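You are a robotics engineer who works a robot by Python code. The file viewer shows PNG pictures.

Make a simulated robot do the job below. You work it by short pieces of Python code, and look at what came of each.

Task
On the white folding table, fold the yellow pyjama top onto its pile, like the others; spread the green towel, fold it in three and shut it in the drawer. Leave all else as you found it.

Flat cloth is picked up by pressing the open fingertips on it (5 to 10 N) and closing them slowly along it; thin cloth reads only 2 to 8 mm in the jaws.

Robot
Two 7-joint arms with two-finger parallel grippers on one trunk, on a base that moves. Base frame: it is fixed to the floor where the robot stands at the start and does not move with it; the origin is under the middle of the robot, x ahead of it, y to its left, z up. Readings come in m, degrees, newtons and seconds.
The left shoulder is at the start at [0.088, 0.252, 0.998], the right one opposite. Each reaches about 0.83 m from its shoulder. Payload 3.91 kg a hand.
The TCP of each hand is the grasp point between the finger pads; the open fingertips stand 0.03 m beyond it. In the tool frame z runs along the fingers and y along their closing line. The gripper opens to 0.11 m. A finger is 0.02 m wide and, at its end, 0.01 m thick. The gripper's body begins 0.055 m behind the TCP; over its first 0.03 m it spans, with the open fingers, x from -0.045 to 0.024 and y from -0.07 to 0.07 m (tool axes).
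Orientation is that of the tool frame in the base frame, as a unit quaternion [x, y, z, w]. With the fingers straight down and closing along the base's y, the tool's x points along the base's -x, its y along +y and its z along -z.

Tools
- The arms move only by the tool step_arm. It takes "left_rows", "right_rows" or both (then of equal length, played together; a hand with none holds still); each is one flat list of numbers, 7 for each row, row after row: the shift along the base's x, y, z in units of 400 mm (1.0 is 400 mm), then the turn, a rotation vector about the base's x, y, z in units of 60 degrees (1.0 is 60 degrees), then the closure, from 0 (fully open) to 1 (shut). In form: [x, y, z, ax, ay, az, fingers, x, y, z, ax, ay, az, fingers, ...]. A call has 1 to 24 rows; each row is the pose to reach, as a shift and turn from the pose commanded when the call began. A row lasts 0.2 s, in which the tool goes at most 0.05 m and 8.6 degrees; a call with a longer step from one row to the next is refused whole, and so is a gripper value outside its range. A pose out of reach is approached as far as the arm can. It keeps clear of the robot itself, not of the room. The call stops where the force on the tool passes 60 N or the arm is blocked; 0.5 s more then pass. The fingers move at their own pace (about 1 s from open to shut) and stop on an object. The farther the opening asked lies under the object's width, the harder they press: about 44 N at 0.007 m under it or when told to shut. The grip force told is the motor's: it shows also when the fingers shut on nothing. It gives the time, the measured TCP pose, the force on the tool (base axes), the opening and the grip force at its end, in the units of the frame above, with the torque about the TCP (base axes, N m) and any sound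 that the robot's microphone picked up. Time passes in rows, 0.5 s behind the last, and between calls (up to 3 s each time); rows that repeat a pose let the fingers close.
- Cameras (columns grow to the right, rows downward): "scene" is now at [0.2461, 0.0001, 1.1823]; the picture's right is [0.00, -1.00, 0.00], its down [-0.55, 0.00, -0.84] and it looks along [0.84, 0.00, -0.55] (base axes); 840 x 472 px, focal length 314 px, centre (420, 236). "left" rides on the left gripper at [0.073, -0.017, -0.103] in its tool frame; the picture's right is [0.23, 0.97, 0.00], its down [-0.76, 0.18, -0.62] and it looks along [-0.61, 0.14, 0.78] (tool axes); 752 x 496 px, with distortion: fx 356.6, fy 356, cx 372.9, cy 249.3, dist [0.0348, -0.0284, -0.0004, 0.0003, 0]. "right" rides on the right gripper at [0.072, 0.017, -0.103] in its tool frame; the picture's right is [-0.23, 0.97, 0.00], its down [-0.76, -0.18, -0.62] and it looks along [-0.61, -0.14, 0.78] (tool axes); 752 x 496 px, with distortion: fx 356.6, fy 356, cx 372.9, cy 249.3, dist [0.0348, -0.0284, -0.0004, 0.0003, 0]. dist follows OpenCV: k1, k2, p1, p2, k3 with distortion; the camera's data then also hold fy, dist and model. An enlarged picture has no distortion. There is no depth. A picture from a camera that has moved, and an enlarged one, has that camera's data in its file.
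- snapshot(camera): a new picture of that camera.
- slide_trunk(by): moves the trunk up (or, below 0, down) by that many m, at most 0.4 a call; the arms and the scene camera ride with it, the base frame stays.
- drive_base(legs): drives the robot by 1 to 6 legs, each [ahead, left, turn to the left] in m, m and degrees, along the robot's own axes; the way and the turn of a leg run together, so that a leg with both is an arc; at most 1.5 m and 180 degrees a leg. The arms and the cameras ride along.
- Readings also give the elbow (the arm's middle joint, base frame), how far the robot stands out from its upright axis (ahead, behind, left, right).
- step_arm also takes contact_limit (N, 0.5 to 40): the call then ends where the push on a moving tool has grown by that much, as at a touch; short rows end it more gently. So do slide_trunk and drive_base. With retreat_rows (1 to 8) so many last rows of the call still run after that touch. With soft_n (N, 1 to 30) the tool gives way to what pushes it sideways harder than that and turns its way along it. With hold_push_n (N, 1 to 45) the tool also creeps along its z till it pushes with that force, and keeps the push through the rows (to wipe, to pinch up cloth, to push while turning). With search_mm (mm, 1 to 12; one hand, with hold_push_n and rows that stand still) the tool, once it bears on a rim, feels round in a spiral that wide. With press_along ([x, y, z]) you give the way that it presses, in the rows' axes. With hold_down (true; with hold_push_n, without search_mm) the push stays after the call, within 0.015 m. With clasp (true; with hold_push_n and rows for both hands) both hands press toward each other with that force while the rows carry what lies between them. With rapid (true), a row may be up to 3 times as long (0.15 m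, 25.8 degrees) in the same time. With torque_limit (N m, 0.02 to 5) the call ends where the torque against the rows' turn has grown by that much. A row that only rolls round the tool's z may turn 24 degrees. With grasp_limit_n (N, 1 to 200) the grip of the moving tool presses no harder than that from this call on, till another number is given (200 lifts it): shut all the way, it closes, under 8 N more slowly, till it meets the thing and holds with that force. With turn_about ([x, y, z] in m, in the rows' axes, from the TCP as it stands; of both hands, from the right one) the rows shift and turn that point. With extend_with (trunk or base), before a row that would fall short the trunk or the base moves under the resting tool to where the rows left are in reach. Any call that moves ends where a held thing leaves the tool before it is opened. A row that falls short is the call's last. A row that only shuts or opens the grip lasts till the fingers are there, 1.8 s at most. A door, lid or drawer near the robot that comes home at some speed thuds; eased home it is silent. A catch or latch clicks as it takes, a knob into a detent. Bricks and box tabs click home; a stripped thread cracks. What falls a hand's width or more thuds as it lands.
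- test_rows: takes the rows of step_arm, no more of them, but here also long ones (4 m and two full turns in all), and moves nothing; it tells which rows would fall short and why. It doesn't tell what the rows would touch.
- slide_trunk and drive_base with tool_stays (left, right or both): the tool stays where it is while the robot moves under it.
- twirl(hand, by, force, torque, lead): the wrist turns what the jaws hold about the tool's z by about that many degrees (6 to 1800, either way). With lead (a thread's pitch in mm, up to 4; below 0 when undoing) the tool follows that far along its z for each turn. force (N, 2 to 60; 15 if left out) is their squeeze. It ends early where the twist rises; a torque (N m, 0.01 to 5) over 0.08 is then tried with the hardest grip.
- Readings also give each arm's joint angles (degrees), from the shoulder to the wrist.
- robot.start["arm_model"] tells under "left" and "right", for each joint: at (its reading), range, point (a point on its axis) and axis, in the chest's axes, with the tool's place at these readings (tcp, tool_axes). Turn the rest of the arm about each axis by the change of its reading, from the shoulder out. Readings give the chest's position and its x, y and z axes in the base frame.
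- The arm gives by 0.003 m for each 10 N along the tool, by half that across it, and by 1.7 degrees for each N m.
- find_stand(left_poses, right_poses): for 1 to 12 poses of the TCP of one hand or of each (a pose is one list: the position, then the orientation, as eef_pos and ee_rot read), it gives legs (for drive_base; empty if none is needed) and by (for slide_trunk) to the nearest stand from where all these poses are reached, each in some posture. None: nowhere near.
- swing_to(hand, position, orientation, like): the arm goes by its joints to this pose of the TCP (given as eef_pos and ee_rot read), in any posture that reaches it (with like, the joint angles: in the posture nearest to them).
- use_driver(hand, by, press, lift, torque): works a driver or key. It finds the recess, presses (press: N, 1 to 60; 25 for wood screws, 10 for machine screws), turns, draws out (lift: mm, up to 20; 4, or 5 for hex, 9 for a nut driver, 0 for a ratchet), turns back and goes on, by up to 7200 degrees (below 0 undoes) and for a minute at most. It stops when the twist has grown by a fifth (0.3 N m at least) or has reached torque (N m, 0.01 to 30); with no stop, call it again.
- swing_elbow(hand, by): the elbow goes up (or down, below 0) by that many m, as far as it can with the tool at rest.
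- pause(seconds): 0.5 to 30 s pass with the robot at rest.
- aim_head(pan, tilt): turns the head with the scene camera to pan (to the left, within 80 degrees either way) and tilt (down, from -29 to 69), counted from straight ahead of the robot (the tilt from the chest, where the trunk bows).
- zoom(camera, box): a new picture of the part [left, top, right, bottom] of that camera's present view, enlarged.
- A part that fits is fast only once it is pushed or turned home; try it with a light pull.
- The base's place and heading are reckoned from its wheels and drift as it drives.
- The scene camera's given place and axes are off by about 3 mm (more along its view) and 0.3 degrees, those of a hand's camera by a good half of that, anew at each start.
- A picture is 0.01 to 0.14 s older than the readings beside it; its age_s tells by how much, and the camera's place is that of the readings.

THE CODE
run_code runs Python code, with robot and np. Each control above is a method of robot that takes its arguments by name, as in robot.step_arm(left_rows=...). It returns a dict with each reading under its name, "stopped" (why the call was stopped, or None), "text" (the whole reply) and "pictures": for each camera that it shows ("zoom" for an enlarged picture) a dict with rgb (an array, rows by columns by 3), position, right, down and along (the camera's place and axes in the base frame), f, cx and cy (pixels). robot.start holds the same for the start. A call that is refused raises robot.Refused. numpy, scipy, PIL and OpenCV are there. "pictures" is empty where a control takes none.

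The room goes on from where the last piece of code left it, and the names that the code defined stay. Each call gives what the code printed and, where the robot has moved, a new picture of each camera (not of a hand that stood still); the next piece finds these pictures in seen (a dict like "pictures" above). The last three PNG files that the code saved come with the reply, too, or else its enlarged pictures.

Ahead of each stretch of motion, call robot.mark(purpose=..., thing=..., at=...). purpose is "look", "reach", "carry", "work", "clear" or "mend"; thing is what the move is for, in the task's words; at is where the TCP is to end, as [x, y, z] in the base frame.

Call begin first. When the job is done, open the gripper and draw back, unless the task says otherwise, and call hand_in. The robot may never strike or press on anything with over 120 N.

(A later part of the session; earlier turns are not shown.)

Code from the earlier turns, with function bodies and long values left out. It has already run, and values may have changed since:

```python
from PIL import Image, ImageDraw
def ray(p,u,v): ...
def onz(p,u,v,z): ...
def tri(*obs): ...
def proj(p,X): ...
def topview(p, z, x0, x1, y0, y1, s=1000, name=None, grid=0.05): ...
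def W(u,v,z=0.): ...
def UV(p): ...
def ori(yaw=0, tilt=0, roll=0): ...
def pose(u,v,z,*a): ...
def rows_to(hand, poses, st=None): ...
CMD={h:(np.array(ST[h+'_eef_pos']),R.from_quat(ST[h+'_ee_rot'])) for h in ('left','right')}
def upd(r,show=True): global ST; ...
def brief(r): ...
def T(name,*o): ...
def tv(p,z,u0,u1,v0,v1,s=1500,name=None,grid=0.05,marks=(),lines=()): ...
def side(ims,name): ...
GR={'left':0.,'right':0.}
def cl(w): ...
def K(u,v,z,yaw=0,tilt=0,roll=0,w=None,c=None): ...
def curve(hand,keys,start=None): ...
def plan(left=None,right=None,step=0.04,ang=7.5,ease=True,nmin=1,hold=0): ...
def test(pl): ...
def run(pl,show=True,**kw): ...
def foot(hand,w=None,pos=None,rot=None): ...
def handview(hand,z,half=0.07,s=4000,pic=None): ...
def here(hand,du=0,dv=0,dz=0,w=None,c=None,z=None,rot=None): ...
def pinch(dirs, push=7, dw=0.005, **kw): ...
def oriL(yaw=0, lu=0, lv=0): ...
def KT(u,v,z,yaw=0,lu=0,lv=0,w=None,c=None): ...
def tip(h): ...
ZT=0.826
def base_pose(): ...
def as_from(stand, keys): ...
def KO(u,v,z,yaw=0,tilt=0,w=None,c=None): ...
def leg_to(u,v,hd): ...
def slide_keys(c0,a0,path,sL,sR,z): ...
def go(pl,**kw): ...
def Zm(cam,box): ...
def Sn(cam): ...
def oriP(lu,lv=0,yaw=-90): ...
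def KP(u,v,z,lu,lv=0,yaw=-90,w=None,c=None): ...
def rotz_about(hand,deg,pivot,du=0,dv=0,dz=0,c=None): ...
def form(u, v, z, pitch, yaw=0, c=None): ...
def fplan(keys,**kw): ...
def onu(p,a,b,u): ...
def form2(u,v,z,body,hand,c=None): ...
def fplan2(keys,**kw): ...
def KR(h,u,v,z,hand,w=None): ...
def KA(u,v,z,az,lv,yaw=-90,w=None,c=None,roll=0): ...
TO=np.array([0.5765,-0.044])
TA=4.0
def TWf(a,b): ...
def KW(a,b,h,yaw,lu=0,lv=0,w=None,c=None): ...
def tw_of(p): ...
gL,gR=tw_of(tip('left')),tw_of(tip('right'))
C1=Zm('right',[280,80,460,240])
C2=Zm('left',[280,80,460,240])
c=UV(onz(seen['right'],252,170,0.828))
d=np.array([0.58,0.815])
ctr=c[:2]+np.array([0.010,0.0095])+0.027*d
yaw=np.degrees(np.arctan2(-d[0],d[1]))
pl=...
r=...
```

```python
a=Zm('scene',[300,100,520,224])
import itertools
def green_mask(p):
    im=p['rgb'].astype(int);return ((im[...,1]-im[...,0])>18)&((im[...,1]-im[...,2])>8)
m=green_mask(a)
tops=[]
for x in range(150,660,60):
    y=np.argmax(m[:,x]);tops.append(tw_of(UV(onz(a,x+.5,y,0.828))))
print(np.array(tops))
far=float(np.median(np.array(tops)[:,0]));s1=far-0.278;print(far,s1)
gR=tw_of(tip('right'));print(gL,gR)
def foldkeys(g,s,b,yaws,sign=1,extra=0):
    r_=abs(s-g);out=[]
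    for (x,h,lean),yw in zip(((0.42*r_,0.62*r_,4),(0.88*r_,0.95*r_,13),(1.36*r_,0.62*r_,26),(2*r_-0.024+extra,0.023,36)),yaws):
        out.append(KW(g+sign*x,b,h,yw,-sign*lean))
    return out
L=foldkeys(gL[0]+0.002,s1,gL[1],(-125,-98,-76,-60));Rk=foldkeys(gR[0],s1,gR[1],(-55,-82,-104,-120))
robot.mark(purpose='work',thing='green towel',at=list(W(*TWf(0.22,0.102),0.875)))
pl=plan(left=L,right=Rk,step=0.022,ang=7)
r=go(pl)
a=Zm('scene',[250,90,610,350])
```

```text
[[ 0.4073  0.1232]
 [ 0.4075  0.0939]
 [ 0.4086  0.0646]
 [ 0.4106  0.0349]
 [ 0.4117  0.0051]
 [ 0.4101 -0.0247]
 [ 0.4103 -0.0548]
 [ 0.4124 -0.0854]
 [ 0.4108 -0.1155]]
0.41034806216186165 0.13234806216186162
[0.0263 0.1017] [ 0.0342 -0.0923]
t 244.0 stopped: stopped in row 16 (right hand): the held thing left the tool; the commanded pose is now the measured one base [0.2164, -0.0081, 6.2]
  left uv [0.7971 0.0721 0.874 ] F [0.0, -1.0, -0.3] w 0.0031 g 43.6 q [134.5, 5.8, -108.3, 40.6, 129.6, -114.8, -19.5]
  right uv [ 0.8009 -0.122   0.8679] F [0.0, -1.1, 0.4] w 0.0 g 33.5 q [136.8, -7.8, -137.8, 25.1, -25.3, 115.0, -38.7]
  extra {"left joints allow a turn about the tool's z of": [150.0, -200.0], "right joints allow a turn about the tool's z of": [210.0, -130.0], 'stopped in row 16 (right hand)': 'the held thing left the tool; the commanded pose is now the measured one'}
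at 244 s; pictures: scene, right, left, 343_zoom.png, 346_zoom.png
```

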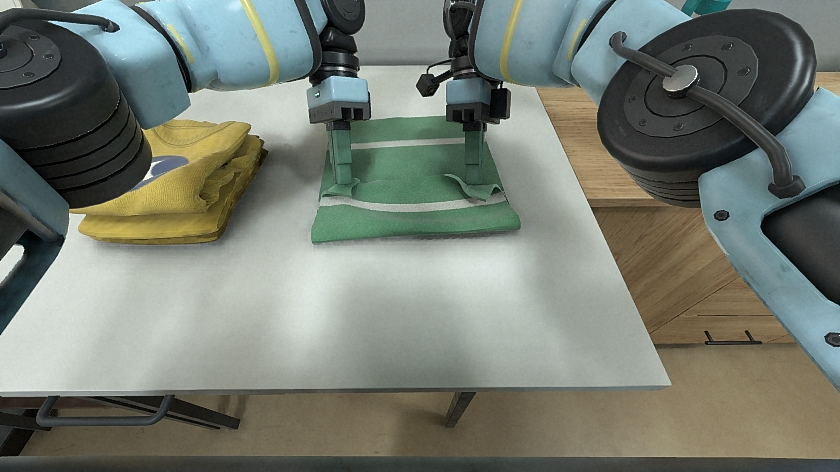

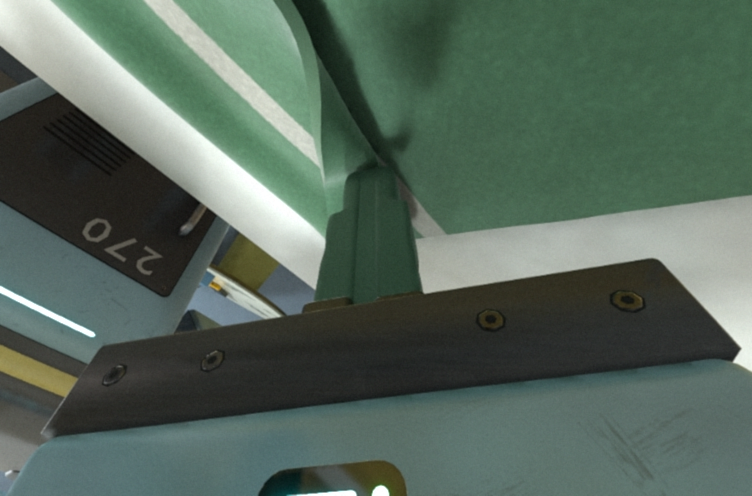

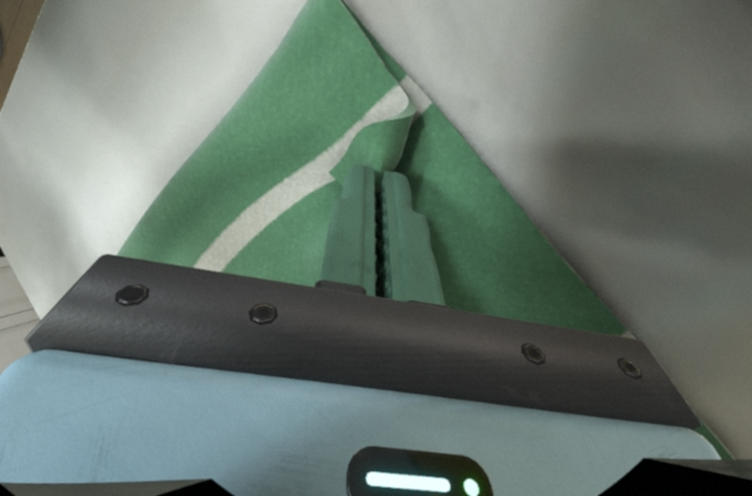

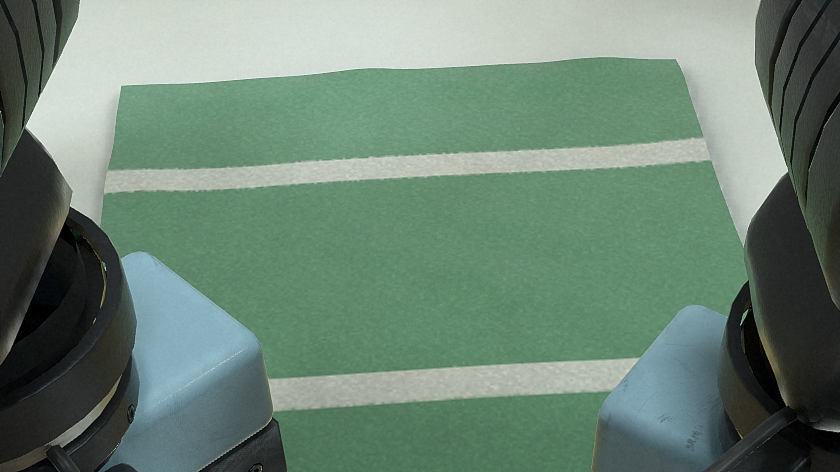

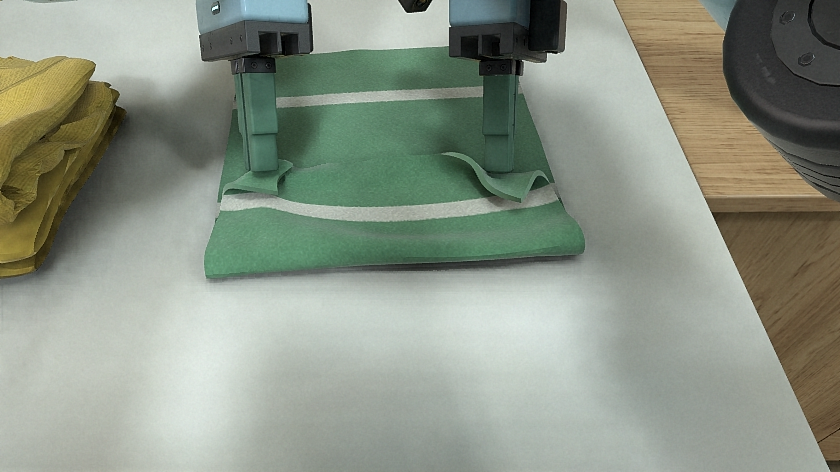

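```python
tv(a,0.834,0.66,1.03,-0.22,0.16,2200,'m.png',grid=0.02)
for p in((207,272),(300,268),(400,263),(500,257),(583,248)):print('fold',tw_of(UV(onz(a,*p,0.832))))
for p in((330,163),(400,152)):print('edge',tw_of(UV(onz(a,*p,0.833))))
for p in((277,193),(520,201)):print('tab',tw_of(UV(onz(a,*p,0.845))))
print(tw_of(tip('left')),tip('left')[2],tw_of(tip('right')),tip('right')[2])
T('tabL',(a,277,193),(seen['left'],329,173))
```

```text
fold [0.1273 0.1354]
fold [0.1255 0.0689]
fold [ 0.1241 -0.0034]
fold [ 0.1237 -0.0769]
fold [ 0.1271 -0.1399]
edge [0.2346 0.0467]
edge [ 0.2436 -0.013 ]
tab [0.1902 0.0865]
tab [ 0.1664 -0.0987]
[0.2107 0.1016] 0.8495791157591633 [ 0.2008 -0.0923] 0.8436674664961075
tabL [0.7596 0.0566 0.8448] [0.0012, 0.0012]
at 244 s; pictures: m.png
```

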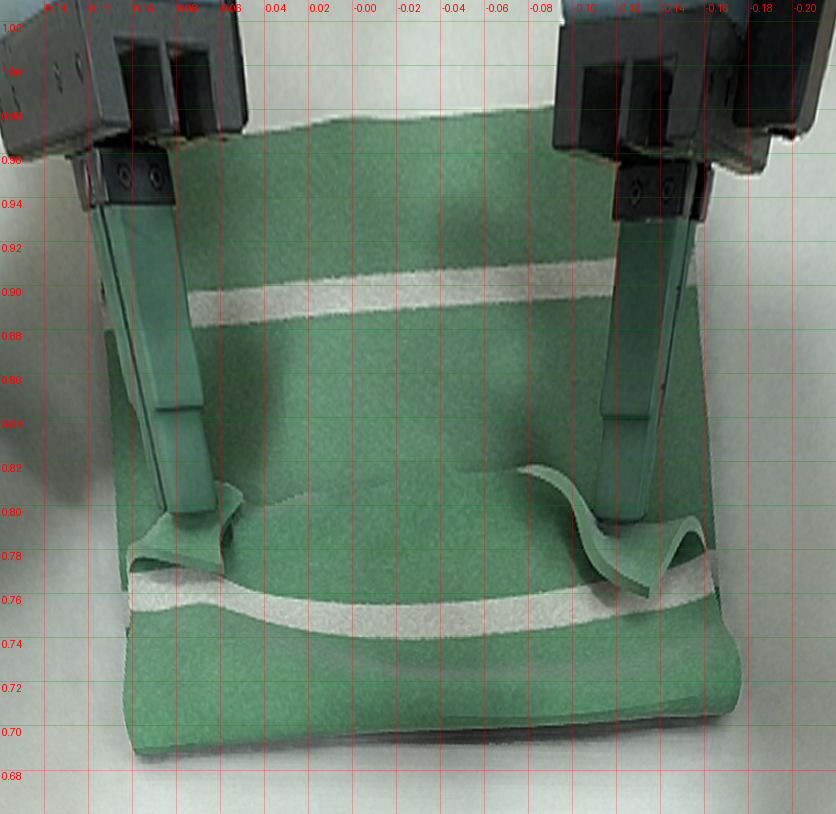

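```python
robot.mark(purpose='clear',thing='green towel',at=list(W(*TWf(0.2,0.10),0.92)))
first={'left':[here('left',w=0.018)],'right':[here('right',c=1)]}
GR['left']=cl(0.018)
pl=plan(left=[KW(0.218,0.102,0.034,-60,-26,w=0.028),KW(0.195,0.098,0.07,-62,-4)],right=[KW(0.208,-0.094,0.03,-120,-26),KW(0.185,-0.096,0.07,-118,-4,w=0.012)],step=0.025)
r=go({h:first[h]+pl[h] for h in pl})
a=Zm('scene',[270,100,560,263])
```

```text
t 247.2 stopped: None base [0.2164, -0.0081, 6.2]
  left uv [0.7662 0.0674 0.9263] F [-0.2, -0.3, -0.2] w 0.027 g 0.0 q [150.7, 22.8, -107.1, 85.3, 116.8, -87.8, 0.9]
  right uv [ 0.7698 -0.1265  0.9259] F [0.0, -0.7, 0.2] w 0.013 g 0.0 q [157.5, 15.9, -118.6, 81.6, -53.1, 80.7, -13.1]
  extra {"left joints allow a turn about the tool's z of": [170.0, -180.0], "right joints allow a turn about the tool's z of": [190.0, -160.0]}
at 247 s; pictures: scene, right, left, 350_zoom.png
```

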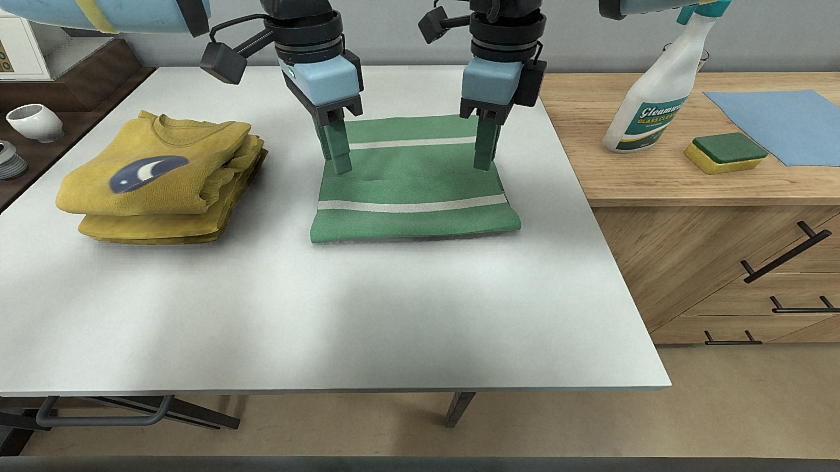

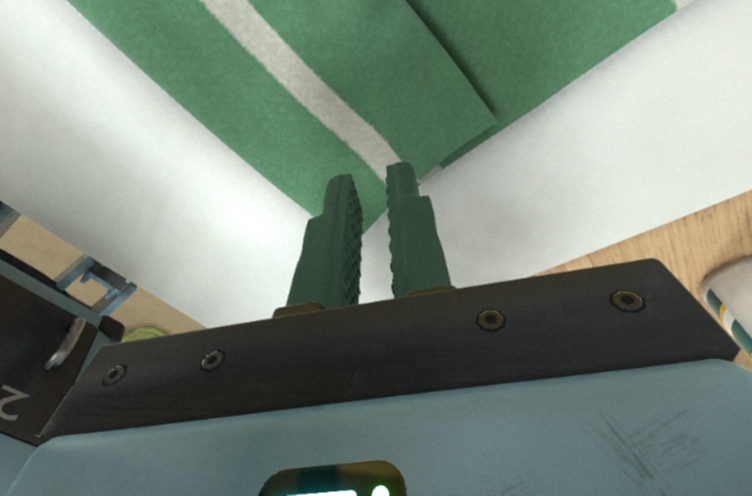

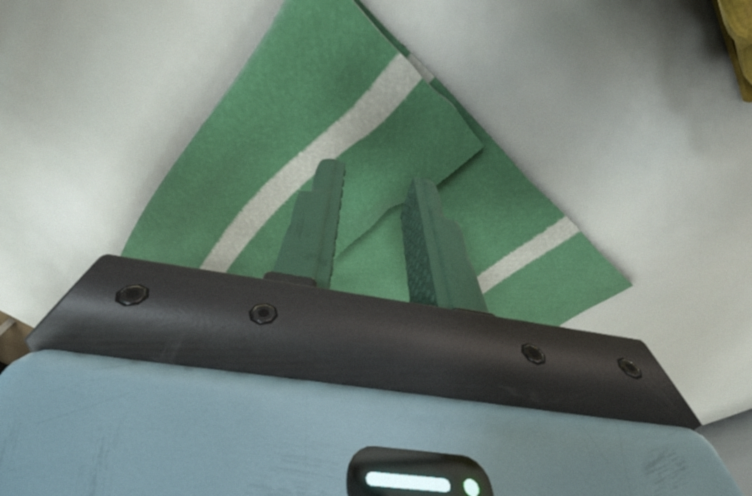

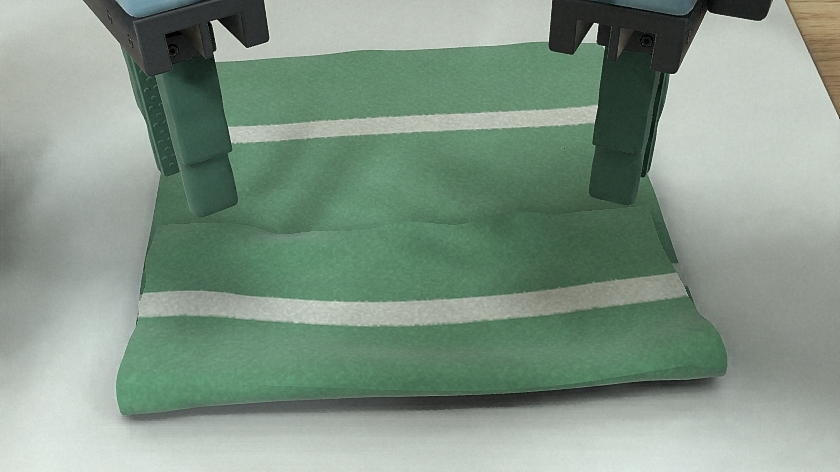

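```python
for p in((125,408),(400,392),(720,370)):print('fold',tw_of(UV(onz(a,*p,0.833))))
for p in((160,225),(290,233),(420,224),(645,207)):print('edge',tw_of(UV(onz(a,*p,0.833))))
for p in((230,61),(380,51),(545,42)):print('far',tw_of(UV(onz(a,*p,0.828))))
print('FL',UV(onz(seen['left'],633,285,0.828)),tw_of(UV(onz(seen['left'],633,285,0.828))))
print('flap corners',tw_of(UV(onz(seen['left'],483,148,0.833))),tw_of(UV(onz(seen['right'],497,121,0.833))))
print('right edge',tw_of(UV(onz(seen['right'],680,8,0.828))))
```

```text
fold [0.1247 0.134 ]
fold [0.1236 0.0108]
fold [ 0.1244 -0.1374]
edge [0.2462 0.1309]
edge [0.2343 0.0622]
edge [ 0.2357 -0.0064]
edge [ 0.2394 -0.1283]
far [0.4066 0.1039]
far [0.4103 0.0071]
far [ 0.412  -0.1016]
FL [0.9681 0.1255 0.828 ] [0.4024 0.1417]
flap corners [0.2413 0.1347] [ 0.2381 -0.1321]
right edge [ 0.3244 -0.1401]
at 247 s; pictures: none, as the robot has not moved
```

```python
def KWO(a,b,h,yaw,tilt,w=None):
    p=TWf(a,b);return KO(p[0],p[1],ZT+h,yaw+TA,tilt,w=w)
# contact of the outer finger 0.011 inside both edges; the tip's centre lies 0.009 beyond the contact edge
def far_centre(ac,bc,sg,w=0.05):
    d=np.array([-0.64,-0.77*sg]);t=np.array([0.77,-0.64*sg])
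    return np.array([ac-0.011,bc-0.009*sg])+(w/2+0.005)*d+0.008*t
cL=far_centre(0.405,0.139,1);cR=far_centre(0.41,-0.137,-1);print(cL,cR)
robot.mark(purpose='reach',thing='green towel',at=list(W(*TWf(*cL),0.875)))
pl=plan(left=[KWO(cL[0]-0.03,cL[1],0.05,-44,19,w=0.05),KWO(*cL,0.02,-40,22)],right=[KWO(cR[0]-0.03,cR[1],0.05,-136,-22,w=0.05),KWO(*cR,0.02,-140,-26)],step=0.035)
r=go(pl)
if r: side([handview(h,0.828,pic=Sn(h)) for h in('left','right')],'hv.png')
```

```text
[0.381  0.1018] [ 0.386  -0.0998]
t 249.3 stopped: None base [0.2164, -0.0081, 6.2]
  left uv [0.9407 0.0901 0.8734] F [-0.6, -0.6, 0.4] w 0.0499 g 0.2 q [139.0, 19.4, -108.2, 58.8, 107.6, -62.8, 1.0]
  right uv [ 0.9598 -0.1262  0.8735] F [0.3, -0.6, 0.8] w 0.0502 g 0.0 q [138.0, 10.0, -112.1, 45.8, -60.9, 59.4, -14.5]
  extra {"left joints allow a turn about the tool's z of": [170.0, -180.0], "right joints allow a turn about the tool's z of": [200.0, -160.0]}
at 249 s; pictures: scene, right, left, hv.png
```

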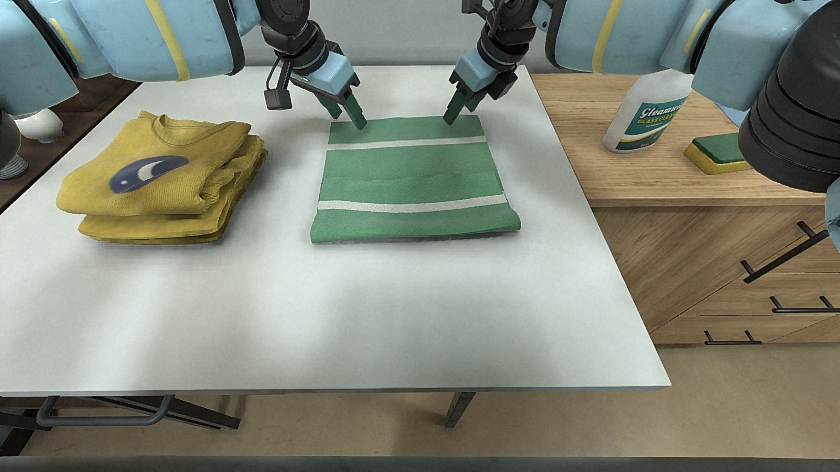

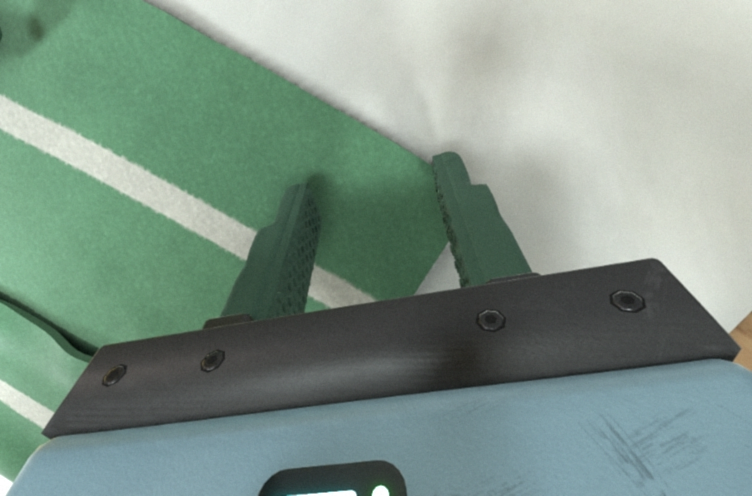

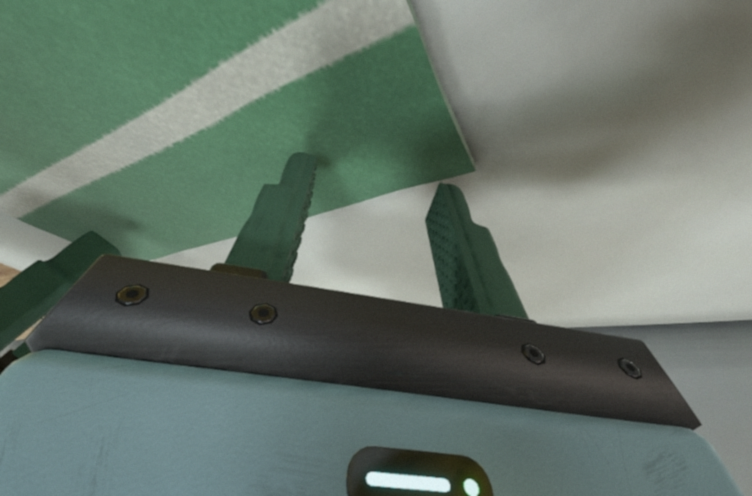

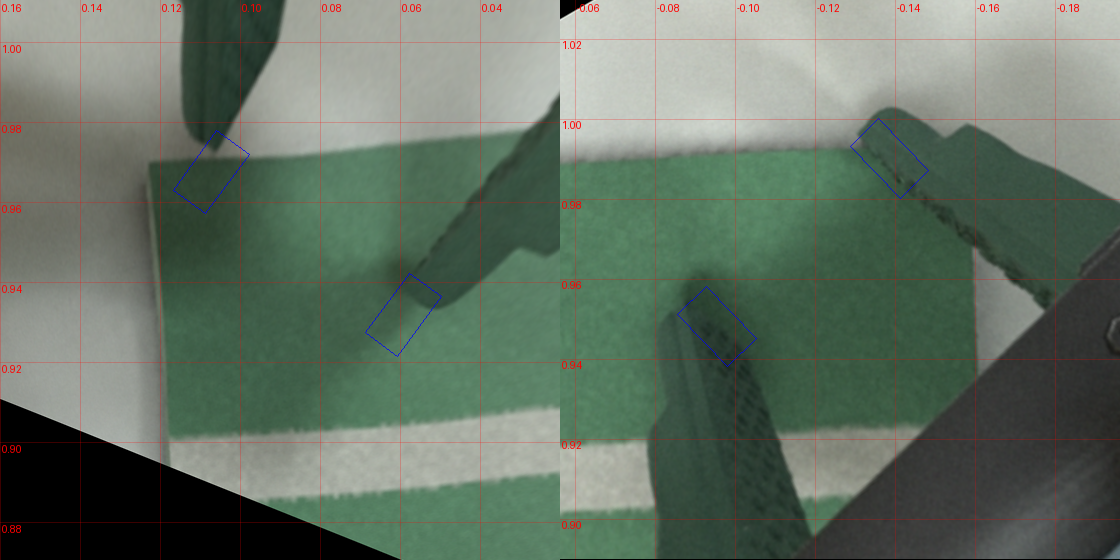

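```python
pl={h:[here(h,-0.002,0,-0.007),here(h,-0.002,0,-0.012)]+[here(h,-0.002,0,-0.0135)]*3 for h in('left','right')}
r=run(pl,hold_push_n=7,press_along=[0,0,-1])
if all(3<r[h+'_wrist_force'][2]<13 for h in('left','right')):
    robot.mark(purpose='work',thing='green towel',at=list(W(0.927,0.076,0.86)))
    r=pinch({'left':(-0.02*0.585,-0.02*0.81),'right':(-0.02*.69,0.02*.72)},dw=0.0045,press_along=[0,0,-1])
print(tw_of(tip('left')),tw_of(tip('right')))
a=Zm('scene',[270,100,560,263])
```

```text
t 250.6 stopped: None base [0.2165, -0.0081, 6.2]
  left uv [0.938  0.0914 0.8602] F [1.9, -0.6, 7.6] w 0.0499 g 0.0 q [137.8, 20.4, -108.3, 60.8, 106.0, -60.9, 2.2]
  right uv [ 0.9564 -0.1261  0.8608] F [-0.2, -0.5, 8.3] w 0.0502 g 0.0 q [137.3, 11.0, -112.7, 48.3, -62.0, 57.1, -13.2]
  extra {'left_mean force': [1.09, -0.68, 9.09], 'right_mean force': [0.53, -0.19, 7.09], "left joints allow a turn about the tool's z of": [170.0, -180.0], "right joints allow a turn about the tool's z of": [200.0, -160.0]}
t 253.9 stopped: None base [0.2164, -0.008, 6.2]
  left uv [0.9267 0.0751 0.8599] F [1.6, 0.9, 7.6] w 0.0036 g 44.5 q [138.6, 19.9, -108.5, 64.0, 104.2, -60.9, 6.9]
  right uv [ 0.943  -0.1123  0.861 ] F [2.0, -0.1, 6.4] w 0.0042 g 44.0 q [138.9, 11.8, -113.7, 54.2, -63.6, 55.1, -7.9]
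  extra {'left_mean force': [1.47, 0.46, 6.91], 'right_mean force': [2.1, -0.04, 6.65], "left joints allow a turn about the tool's z of": [180.0, -170.0], "right joints allow a turn about the tool's z of": [190.0, -160.0]}
[0.3665 0.0873] [ 0.3712 -0.0852]
at 254 s; pictures: scene, right, left, 359_zoom.png
```

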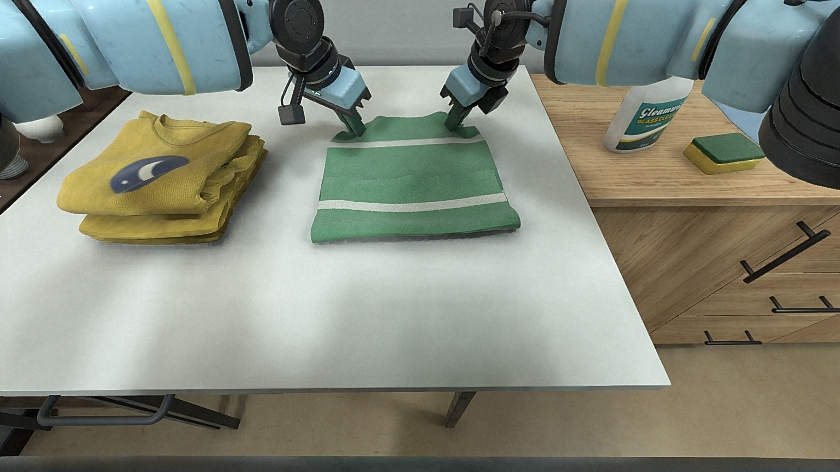

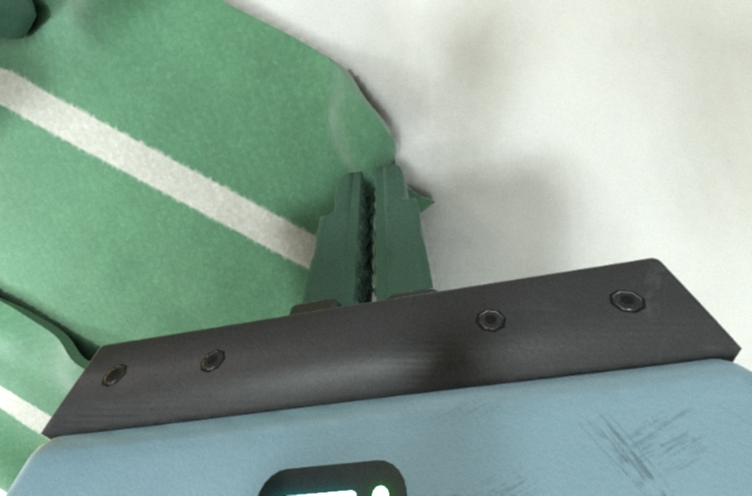

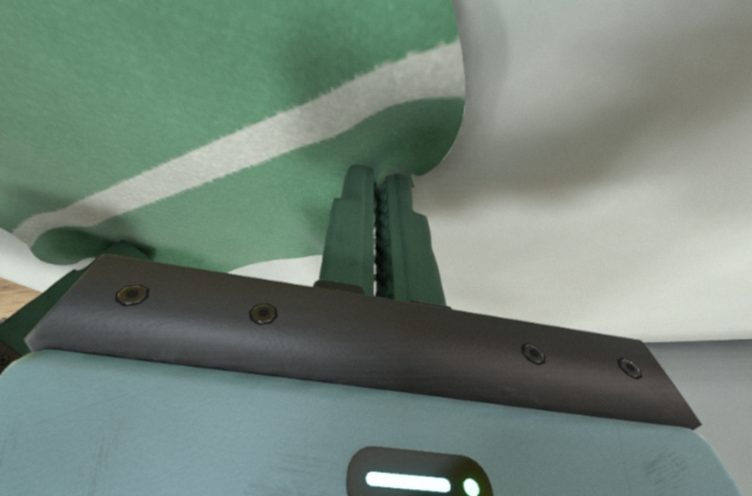

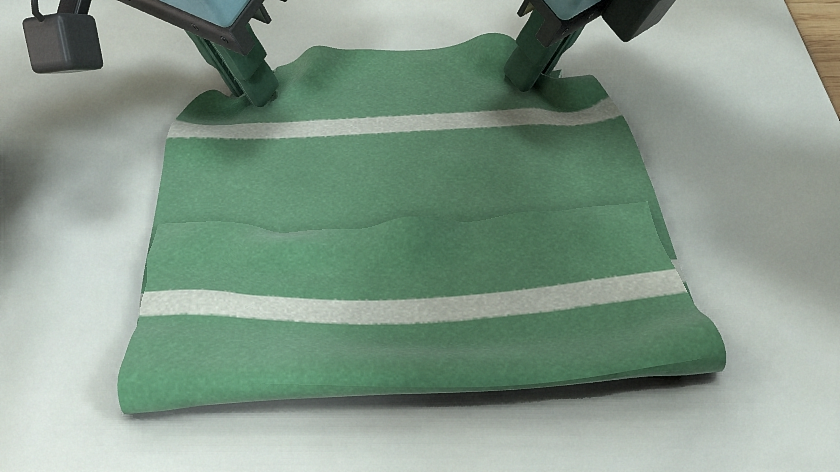

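```python
print(tip('left'),tip('right'))
print(CMD, GR)
p=Sn('scene')
from PIL import Image
Image.fromarray(p['rgb']).resize((1680,944)).save('s.png')
```

```text
[0.936  0.0686 0.8321] [ 0.9528 -0.1031  0.8341]
{'left': (array([0.9116, 0.1827, 0.8599]), Rotation.from_matrix(array([[-0.8071,  0.4862,  0.3349],
                            [ 0.4523,  0.8738, -0.1785],
                            [-0.3794,  0.0075, -0.9252]]))), 'right': (array([ 0.9497, -0.0015,  0.861 ]), Rotation.from_matrix(array([[ 0.5707,  0.7694,  0.287 ],
                            [ 0.6895, -0.6388,  0.3414],
                            [ 0.446 ,  0.0031, -0.895 ]])))} {'left': 1.0, 'right': 1.0}
at 254 s; pictures: s.png
```

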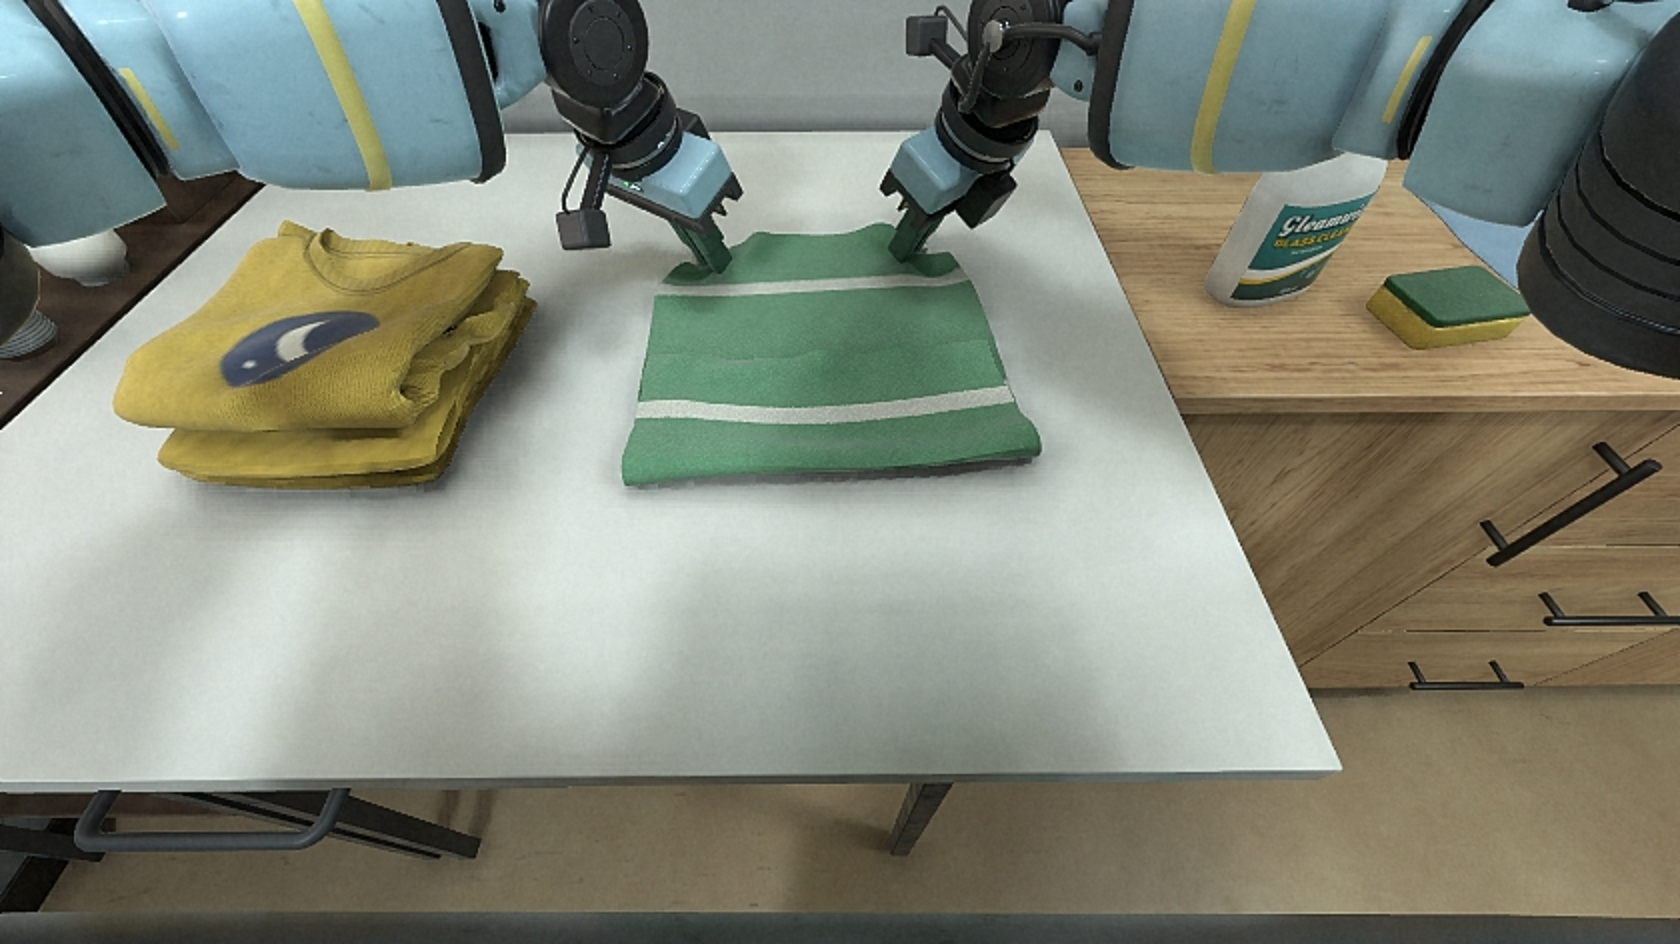

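```python
z=Zm('scene',[290,80,550,260])
Image.fromarray(z['rgb']).save('z.png')
Image.fromarray(Sn('left')['rgb']).save('l.png')
Image.fromarray(Sn('right')['rgb']).save('r.png')
```

```text
at 254 s; pictures: z.png, l.png, r.png
```

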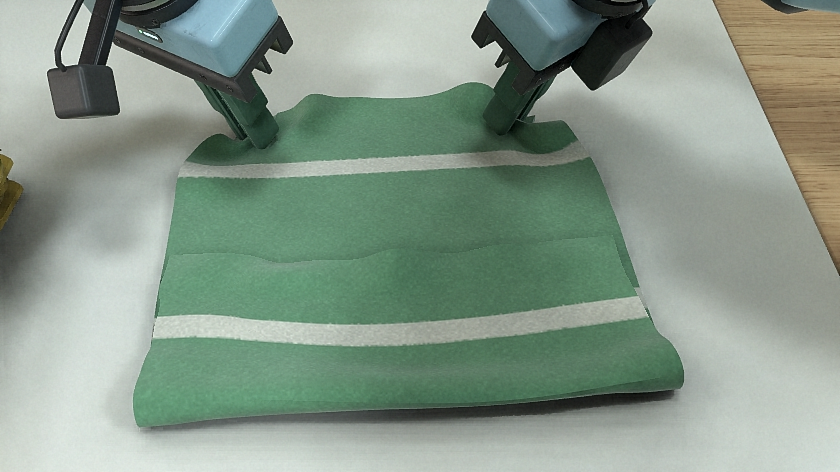

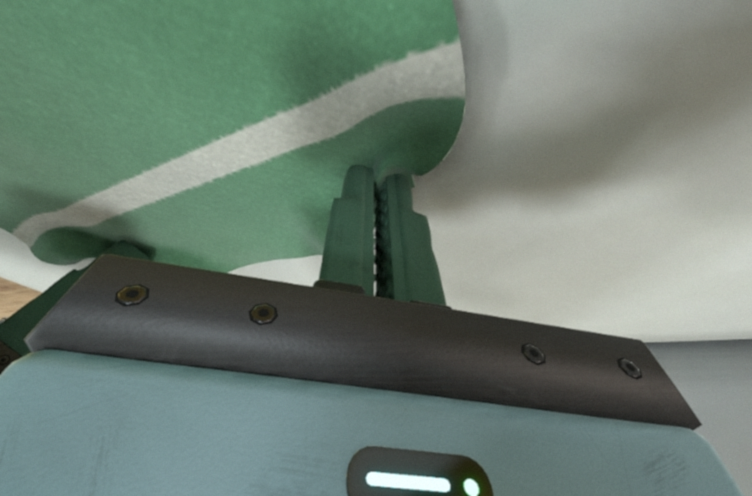

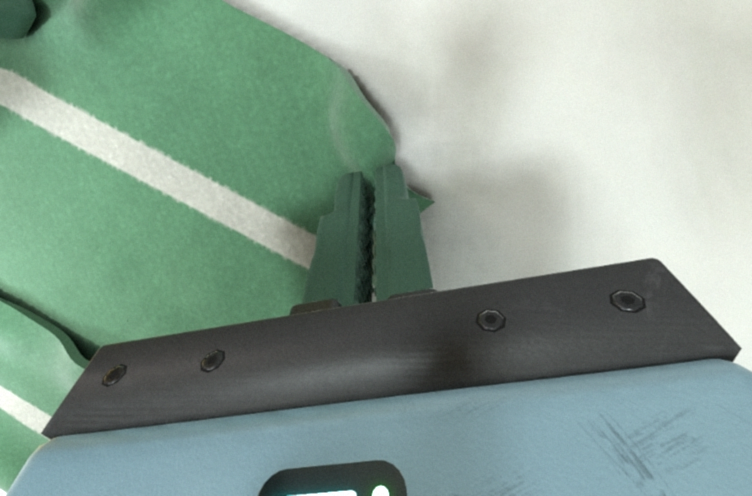

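```python
p=Sn('scene')
L=[[TWf(a,-0.15),TWf(a,0.15)] for a in (0.125,0.24,0.262)]+[[TWf(0.1,b),TWf(0.42,b)] for b in (-0.1365,0,0.1365)]
tv(p,ZT+0.005,0.64,1.04,-0.24,0.16,2200,'t.png',lines=L)
def fold2(g,s,b,yaws,lv):
    r_=g-s;out=[]
    for (x,h,lean),yw,bb in zip(((0.42*r_,0.62*r_,19),(0.88*r_,0.95*r_,23),(1.36*r_,0.64*r_,30),(2*r_-0.024,0.029,36)),yaws,b):
        out.append(KW(g-x,bb,h,yw,lean,lv))
    return out
kl=fold2(0.368,0.254,(0.091,0.094,0.095,0.095),(-60,-83,-102,-115),-12)
kr=fold2(0.371,0.254,(-0.090,-0.094,-0.095,-0.095),(-120,-97,-78,-65),12)
pl=plan(left=kl,right=kr,step=0.02,ang=6)
print(test(pl))
for k in kl+kr: print(UV(k[0]))
```

```text
(17, 'every row is in reach')
[0.8798 0.0752 0.9244]
[0.8253 0.0745 0.9613]
[0.7674 0.0716 0.9243]
[0.716  0.068  0.8787]
[ 0.8942 -0.1175  0.9263]
[ 0.8388 -0.1251  0.9641]
[ 0.7796 -0.1299  0.9262]
[ 0.7262 -0.1334  0.8787]
at 254 s; pictures: scene, t.png
```

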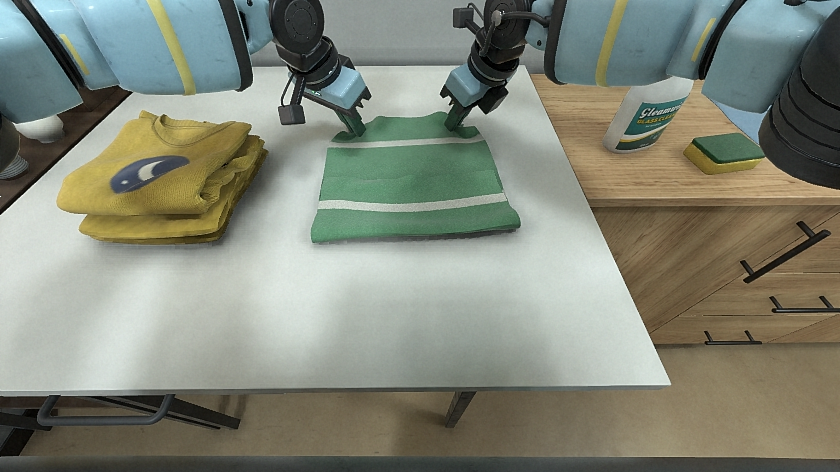

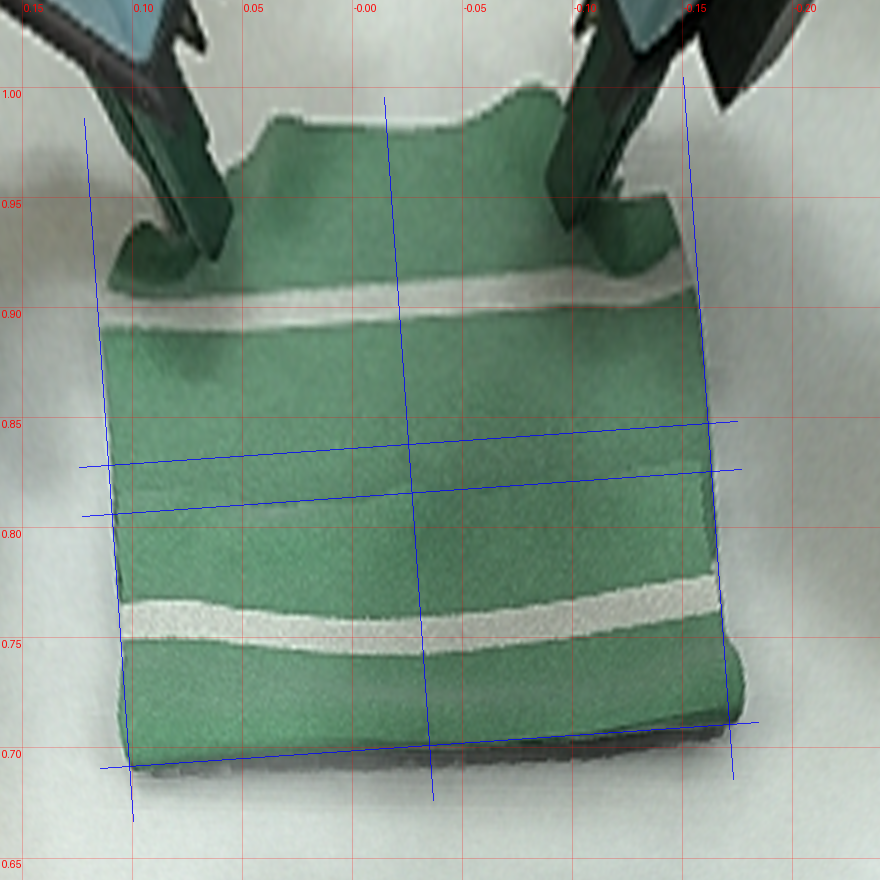

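```python
robot.mark(purpose='work',thing='green towel',at=[float(x) for x in kl[-1][0]])
r=go(pl)
z=Zm('scene',[280,90,560,270])
Image.fromarray(z['rgb']).save('z.png')
p=Sn('scene')
tv(p,ZT+0.012,0.62,0.92,-0.24,0.16,2200,'t.png',lines=L)
```

```text
t 257.9 stopped: None base [0.2165, -0.0081, 6.2]
  left uv [0.7152 0.0627 0.8762] F [2.6, -15.0, 0.3] w 0.0034 g 44.3 q [149.4, 38.5, -110.3, 130.4, 62.2, -64.2, -9.5]
  right uv [ 0.7254 -0.128   0.8762] F [-0.9, 13.8, 2.3] w 0.0044 g 44.3 q [150.6, 35.1, -112.0, 126.9, -117.2, 61.3, -17.7]
  extra {"left joints allow a turn about the tool's z of": [170.0, -220.0], "right joints allow a turn about the tool's z of": [230.0, -160.0]}
at 258 s; pictures: scene, right, left, z.png, t.png
```

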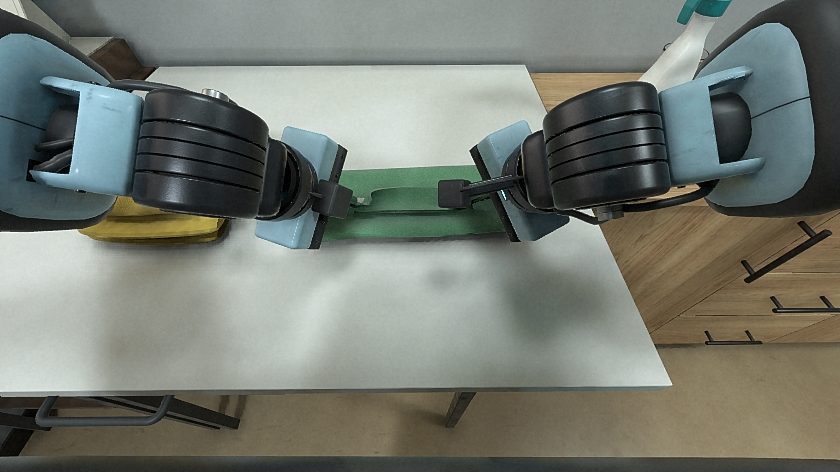

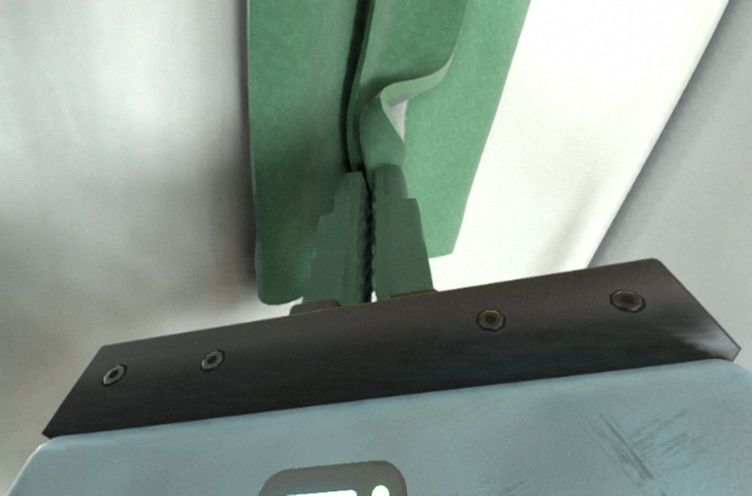

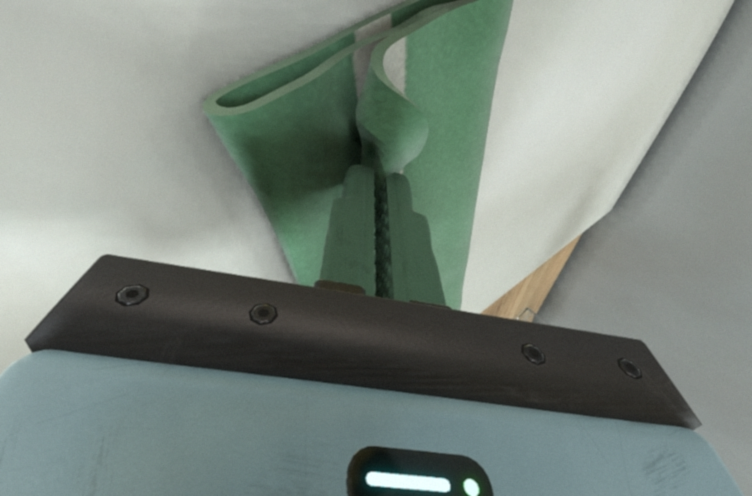

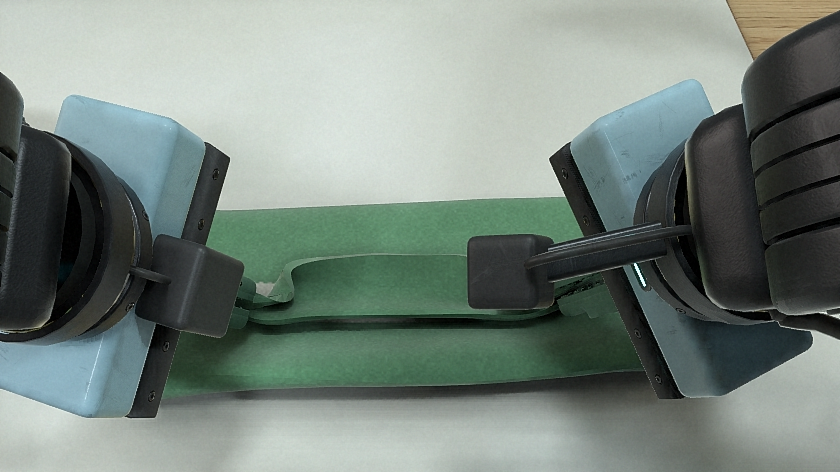

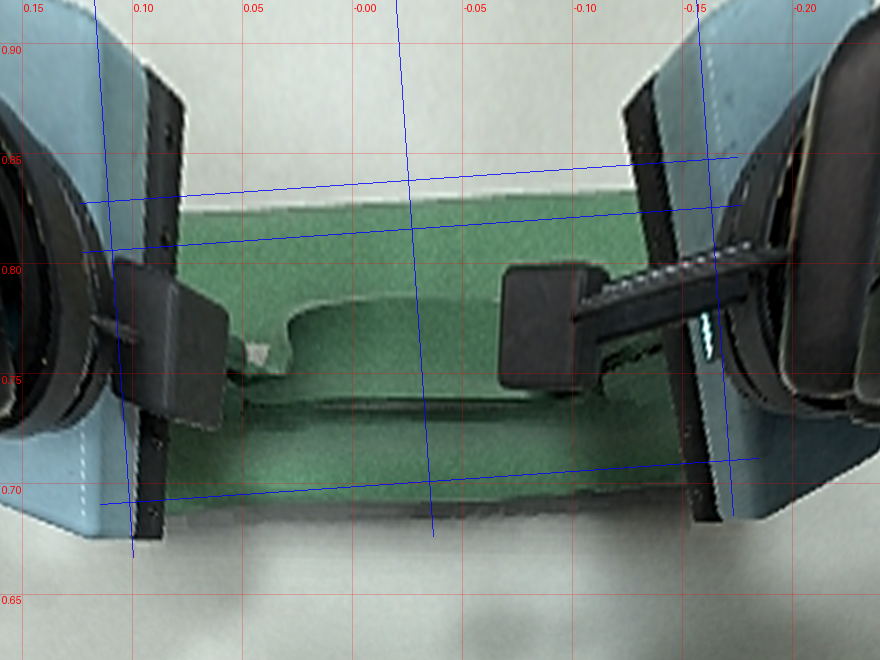

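```python
kl=[KW(0.162,0.084,0.026,-132,40,-10)]
kr=[KW(0.163,-0.084,0.026,-48,40,10)]
pl=plan(left=kl,right=kr,step=0.02,ang=6)
r=go(pl)
z=Zm('scene',[280,90,560,270])
Image.fromarray(z['rgb']).save('z.png')
```

```text
t 259.3 stopped: None base [0.2164, -0.0081, 6.2]
  left uv [0.7135 0.0574 0.8745] F [1.4, -11.3, 0.8] w 0.0034 g 43.9 q [151.5, 34.4, -113.8, 132.1, 56.0, -67.5, -18.6]
  right uv [ 0.7256 -0.1228  0.8755] F [-1.3, 10.0, 5.0] w 0.0044 g 44.0 q [150.6, 31.7, -113.1, 128.2, -123.3, 66.1, -28.6]
  extra {"left joints allow a turn about the tool's z of": [160.0, -240.0], "right joints allow a turn about the tool's z of": [250.0, -150.0]}
at 259 s; pictures: scene, right, left, z.png
```

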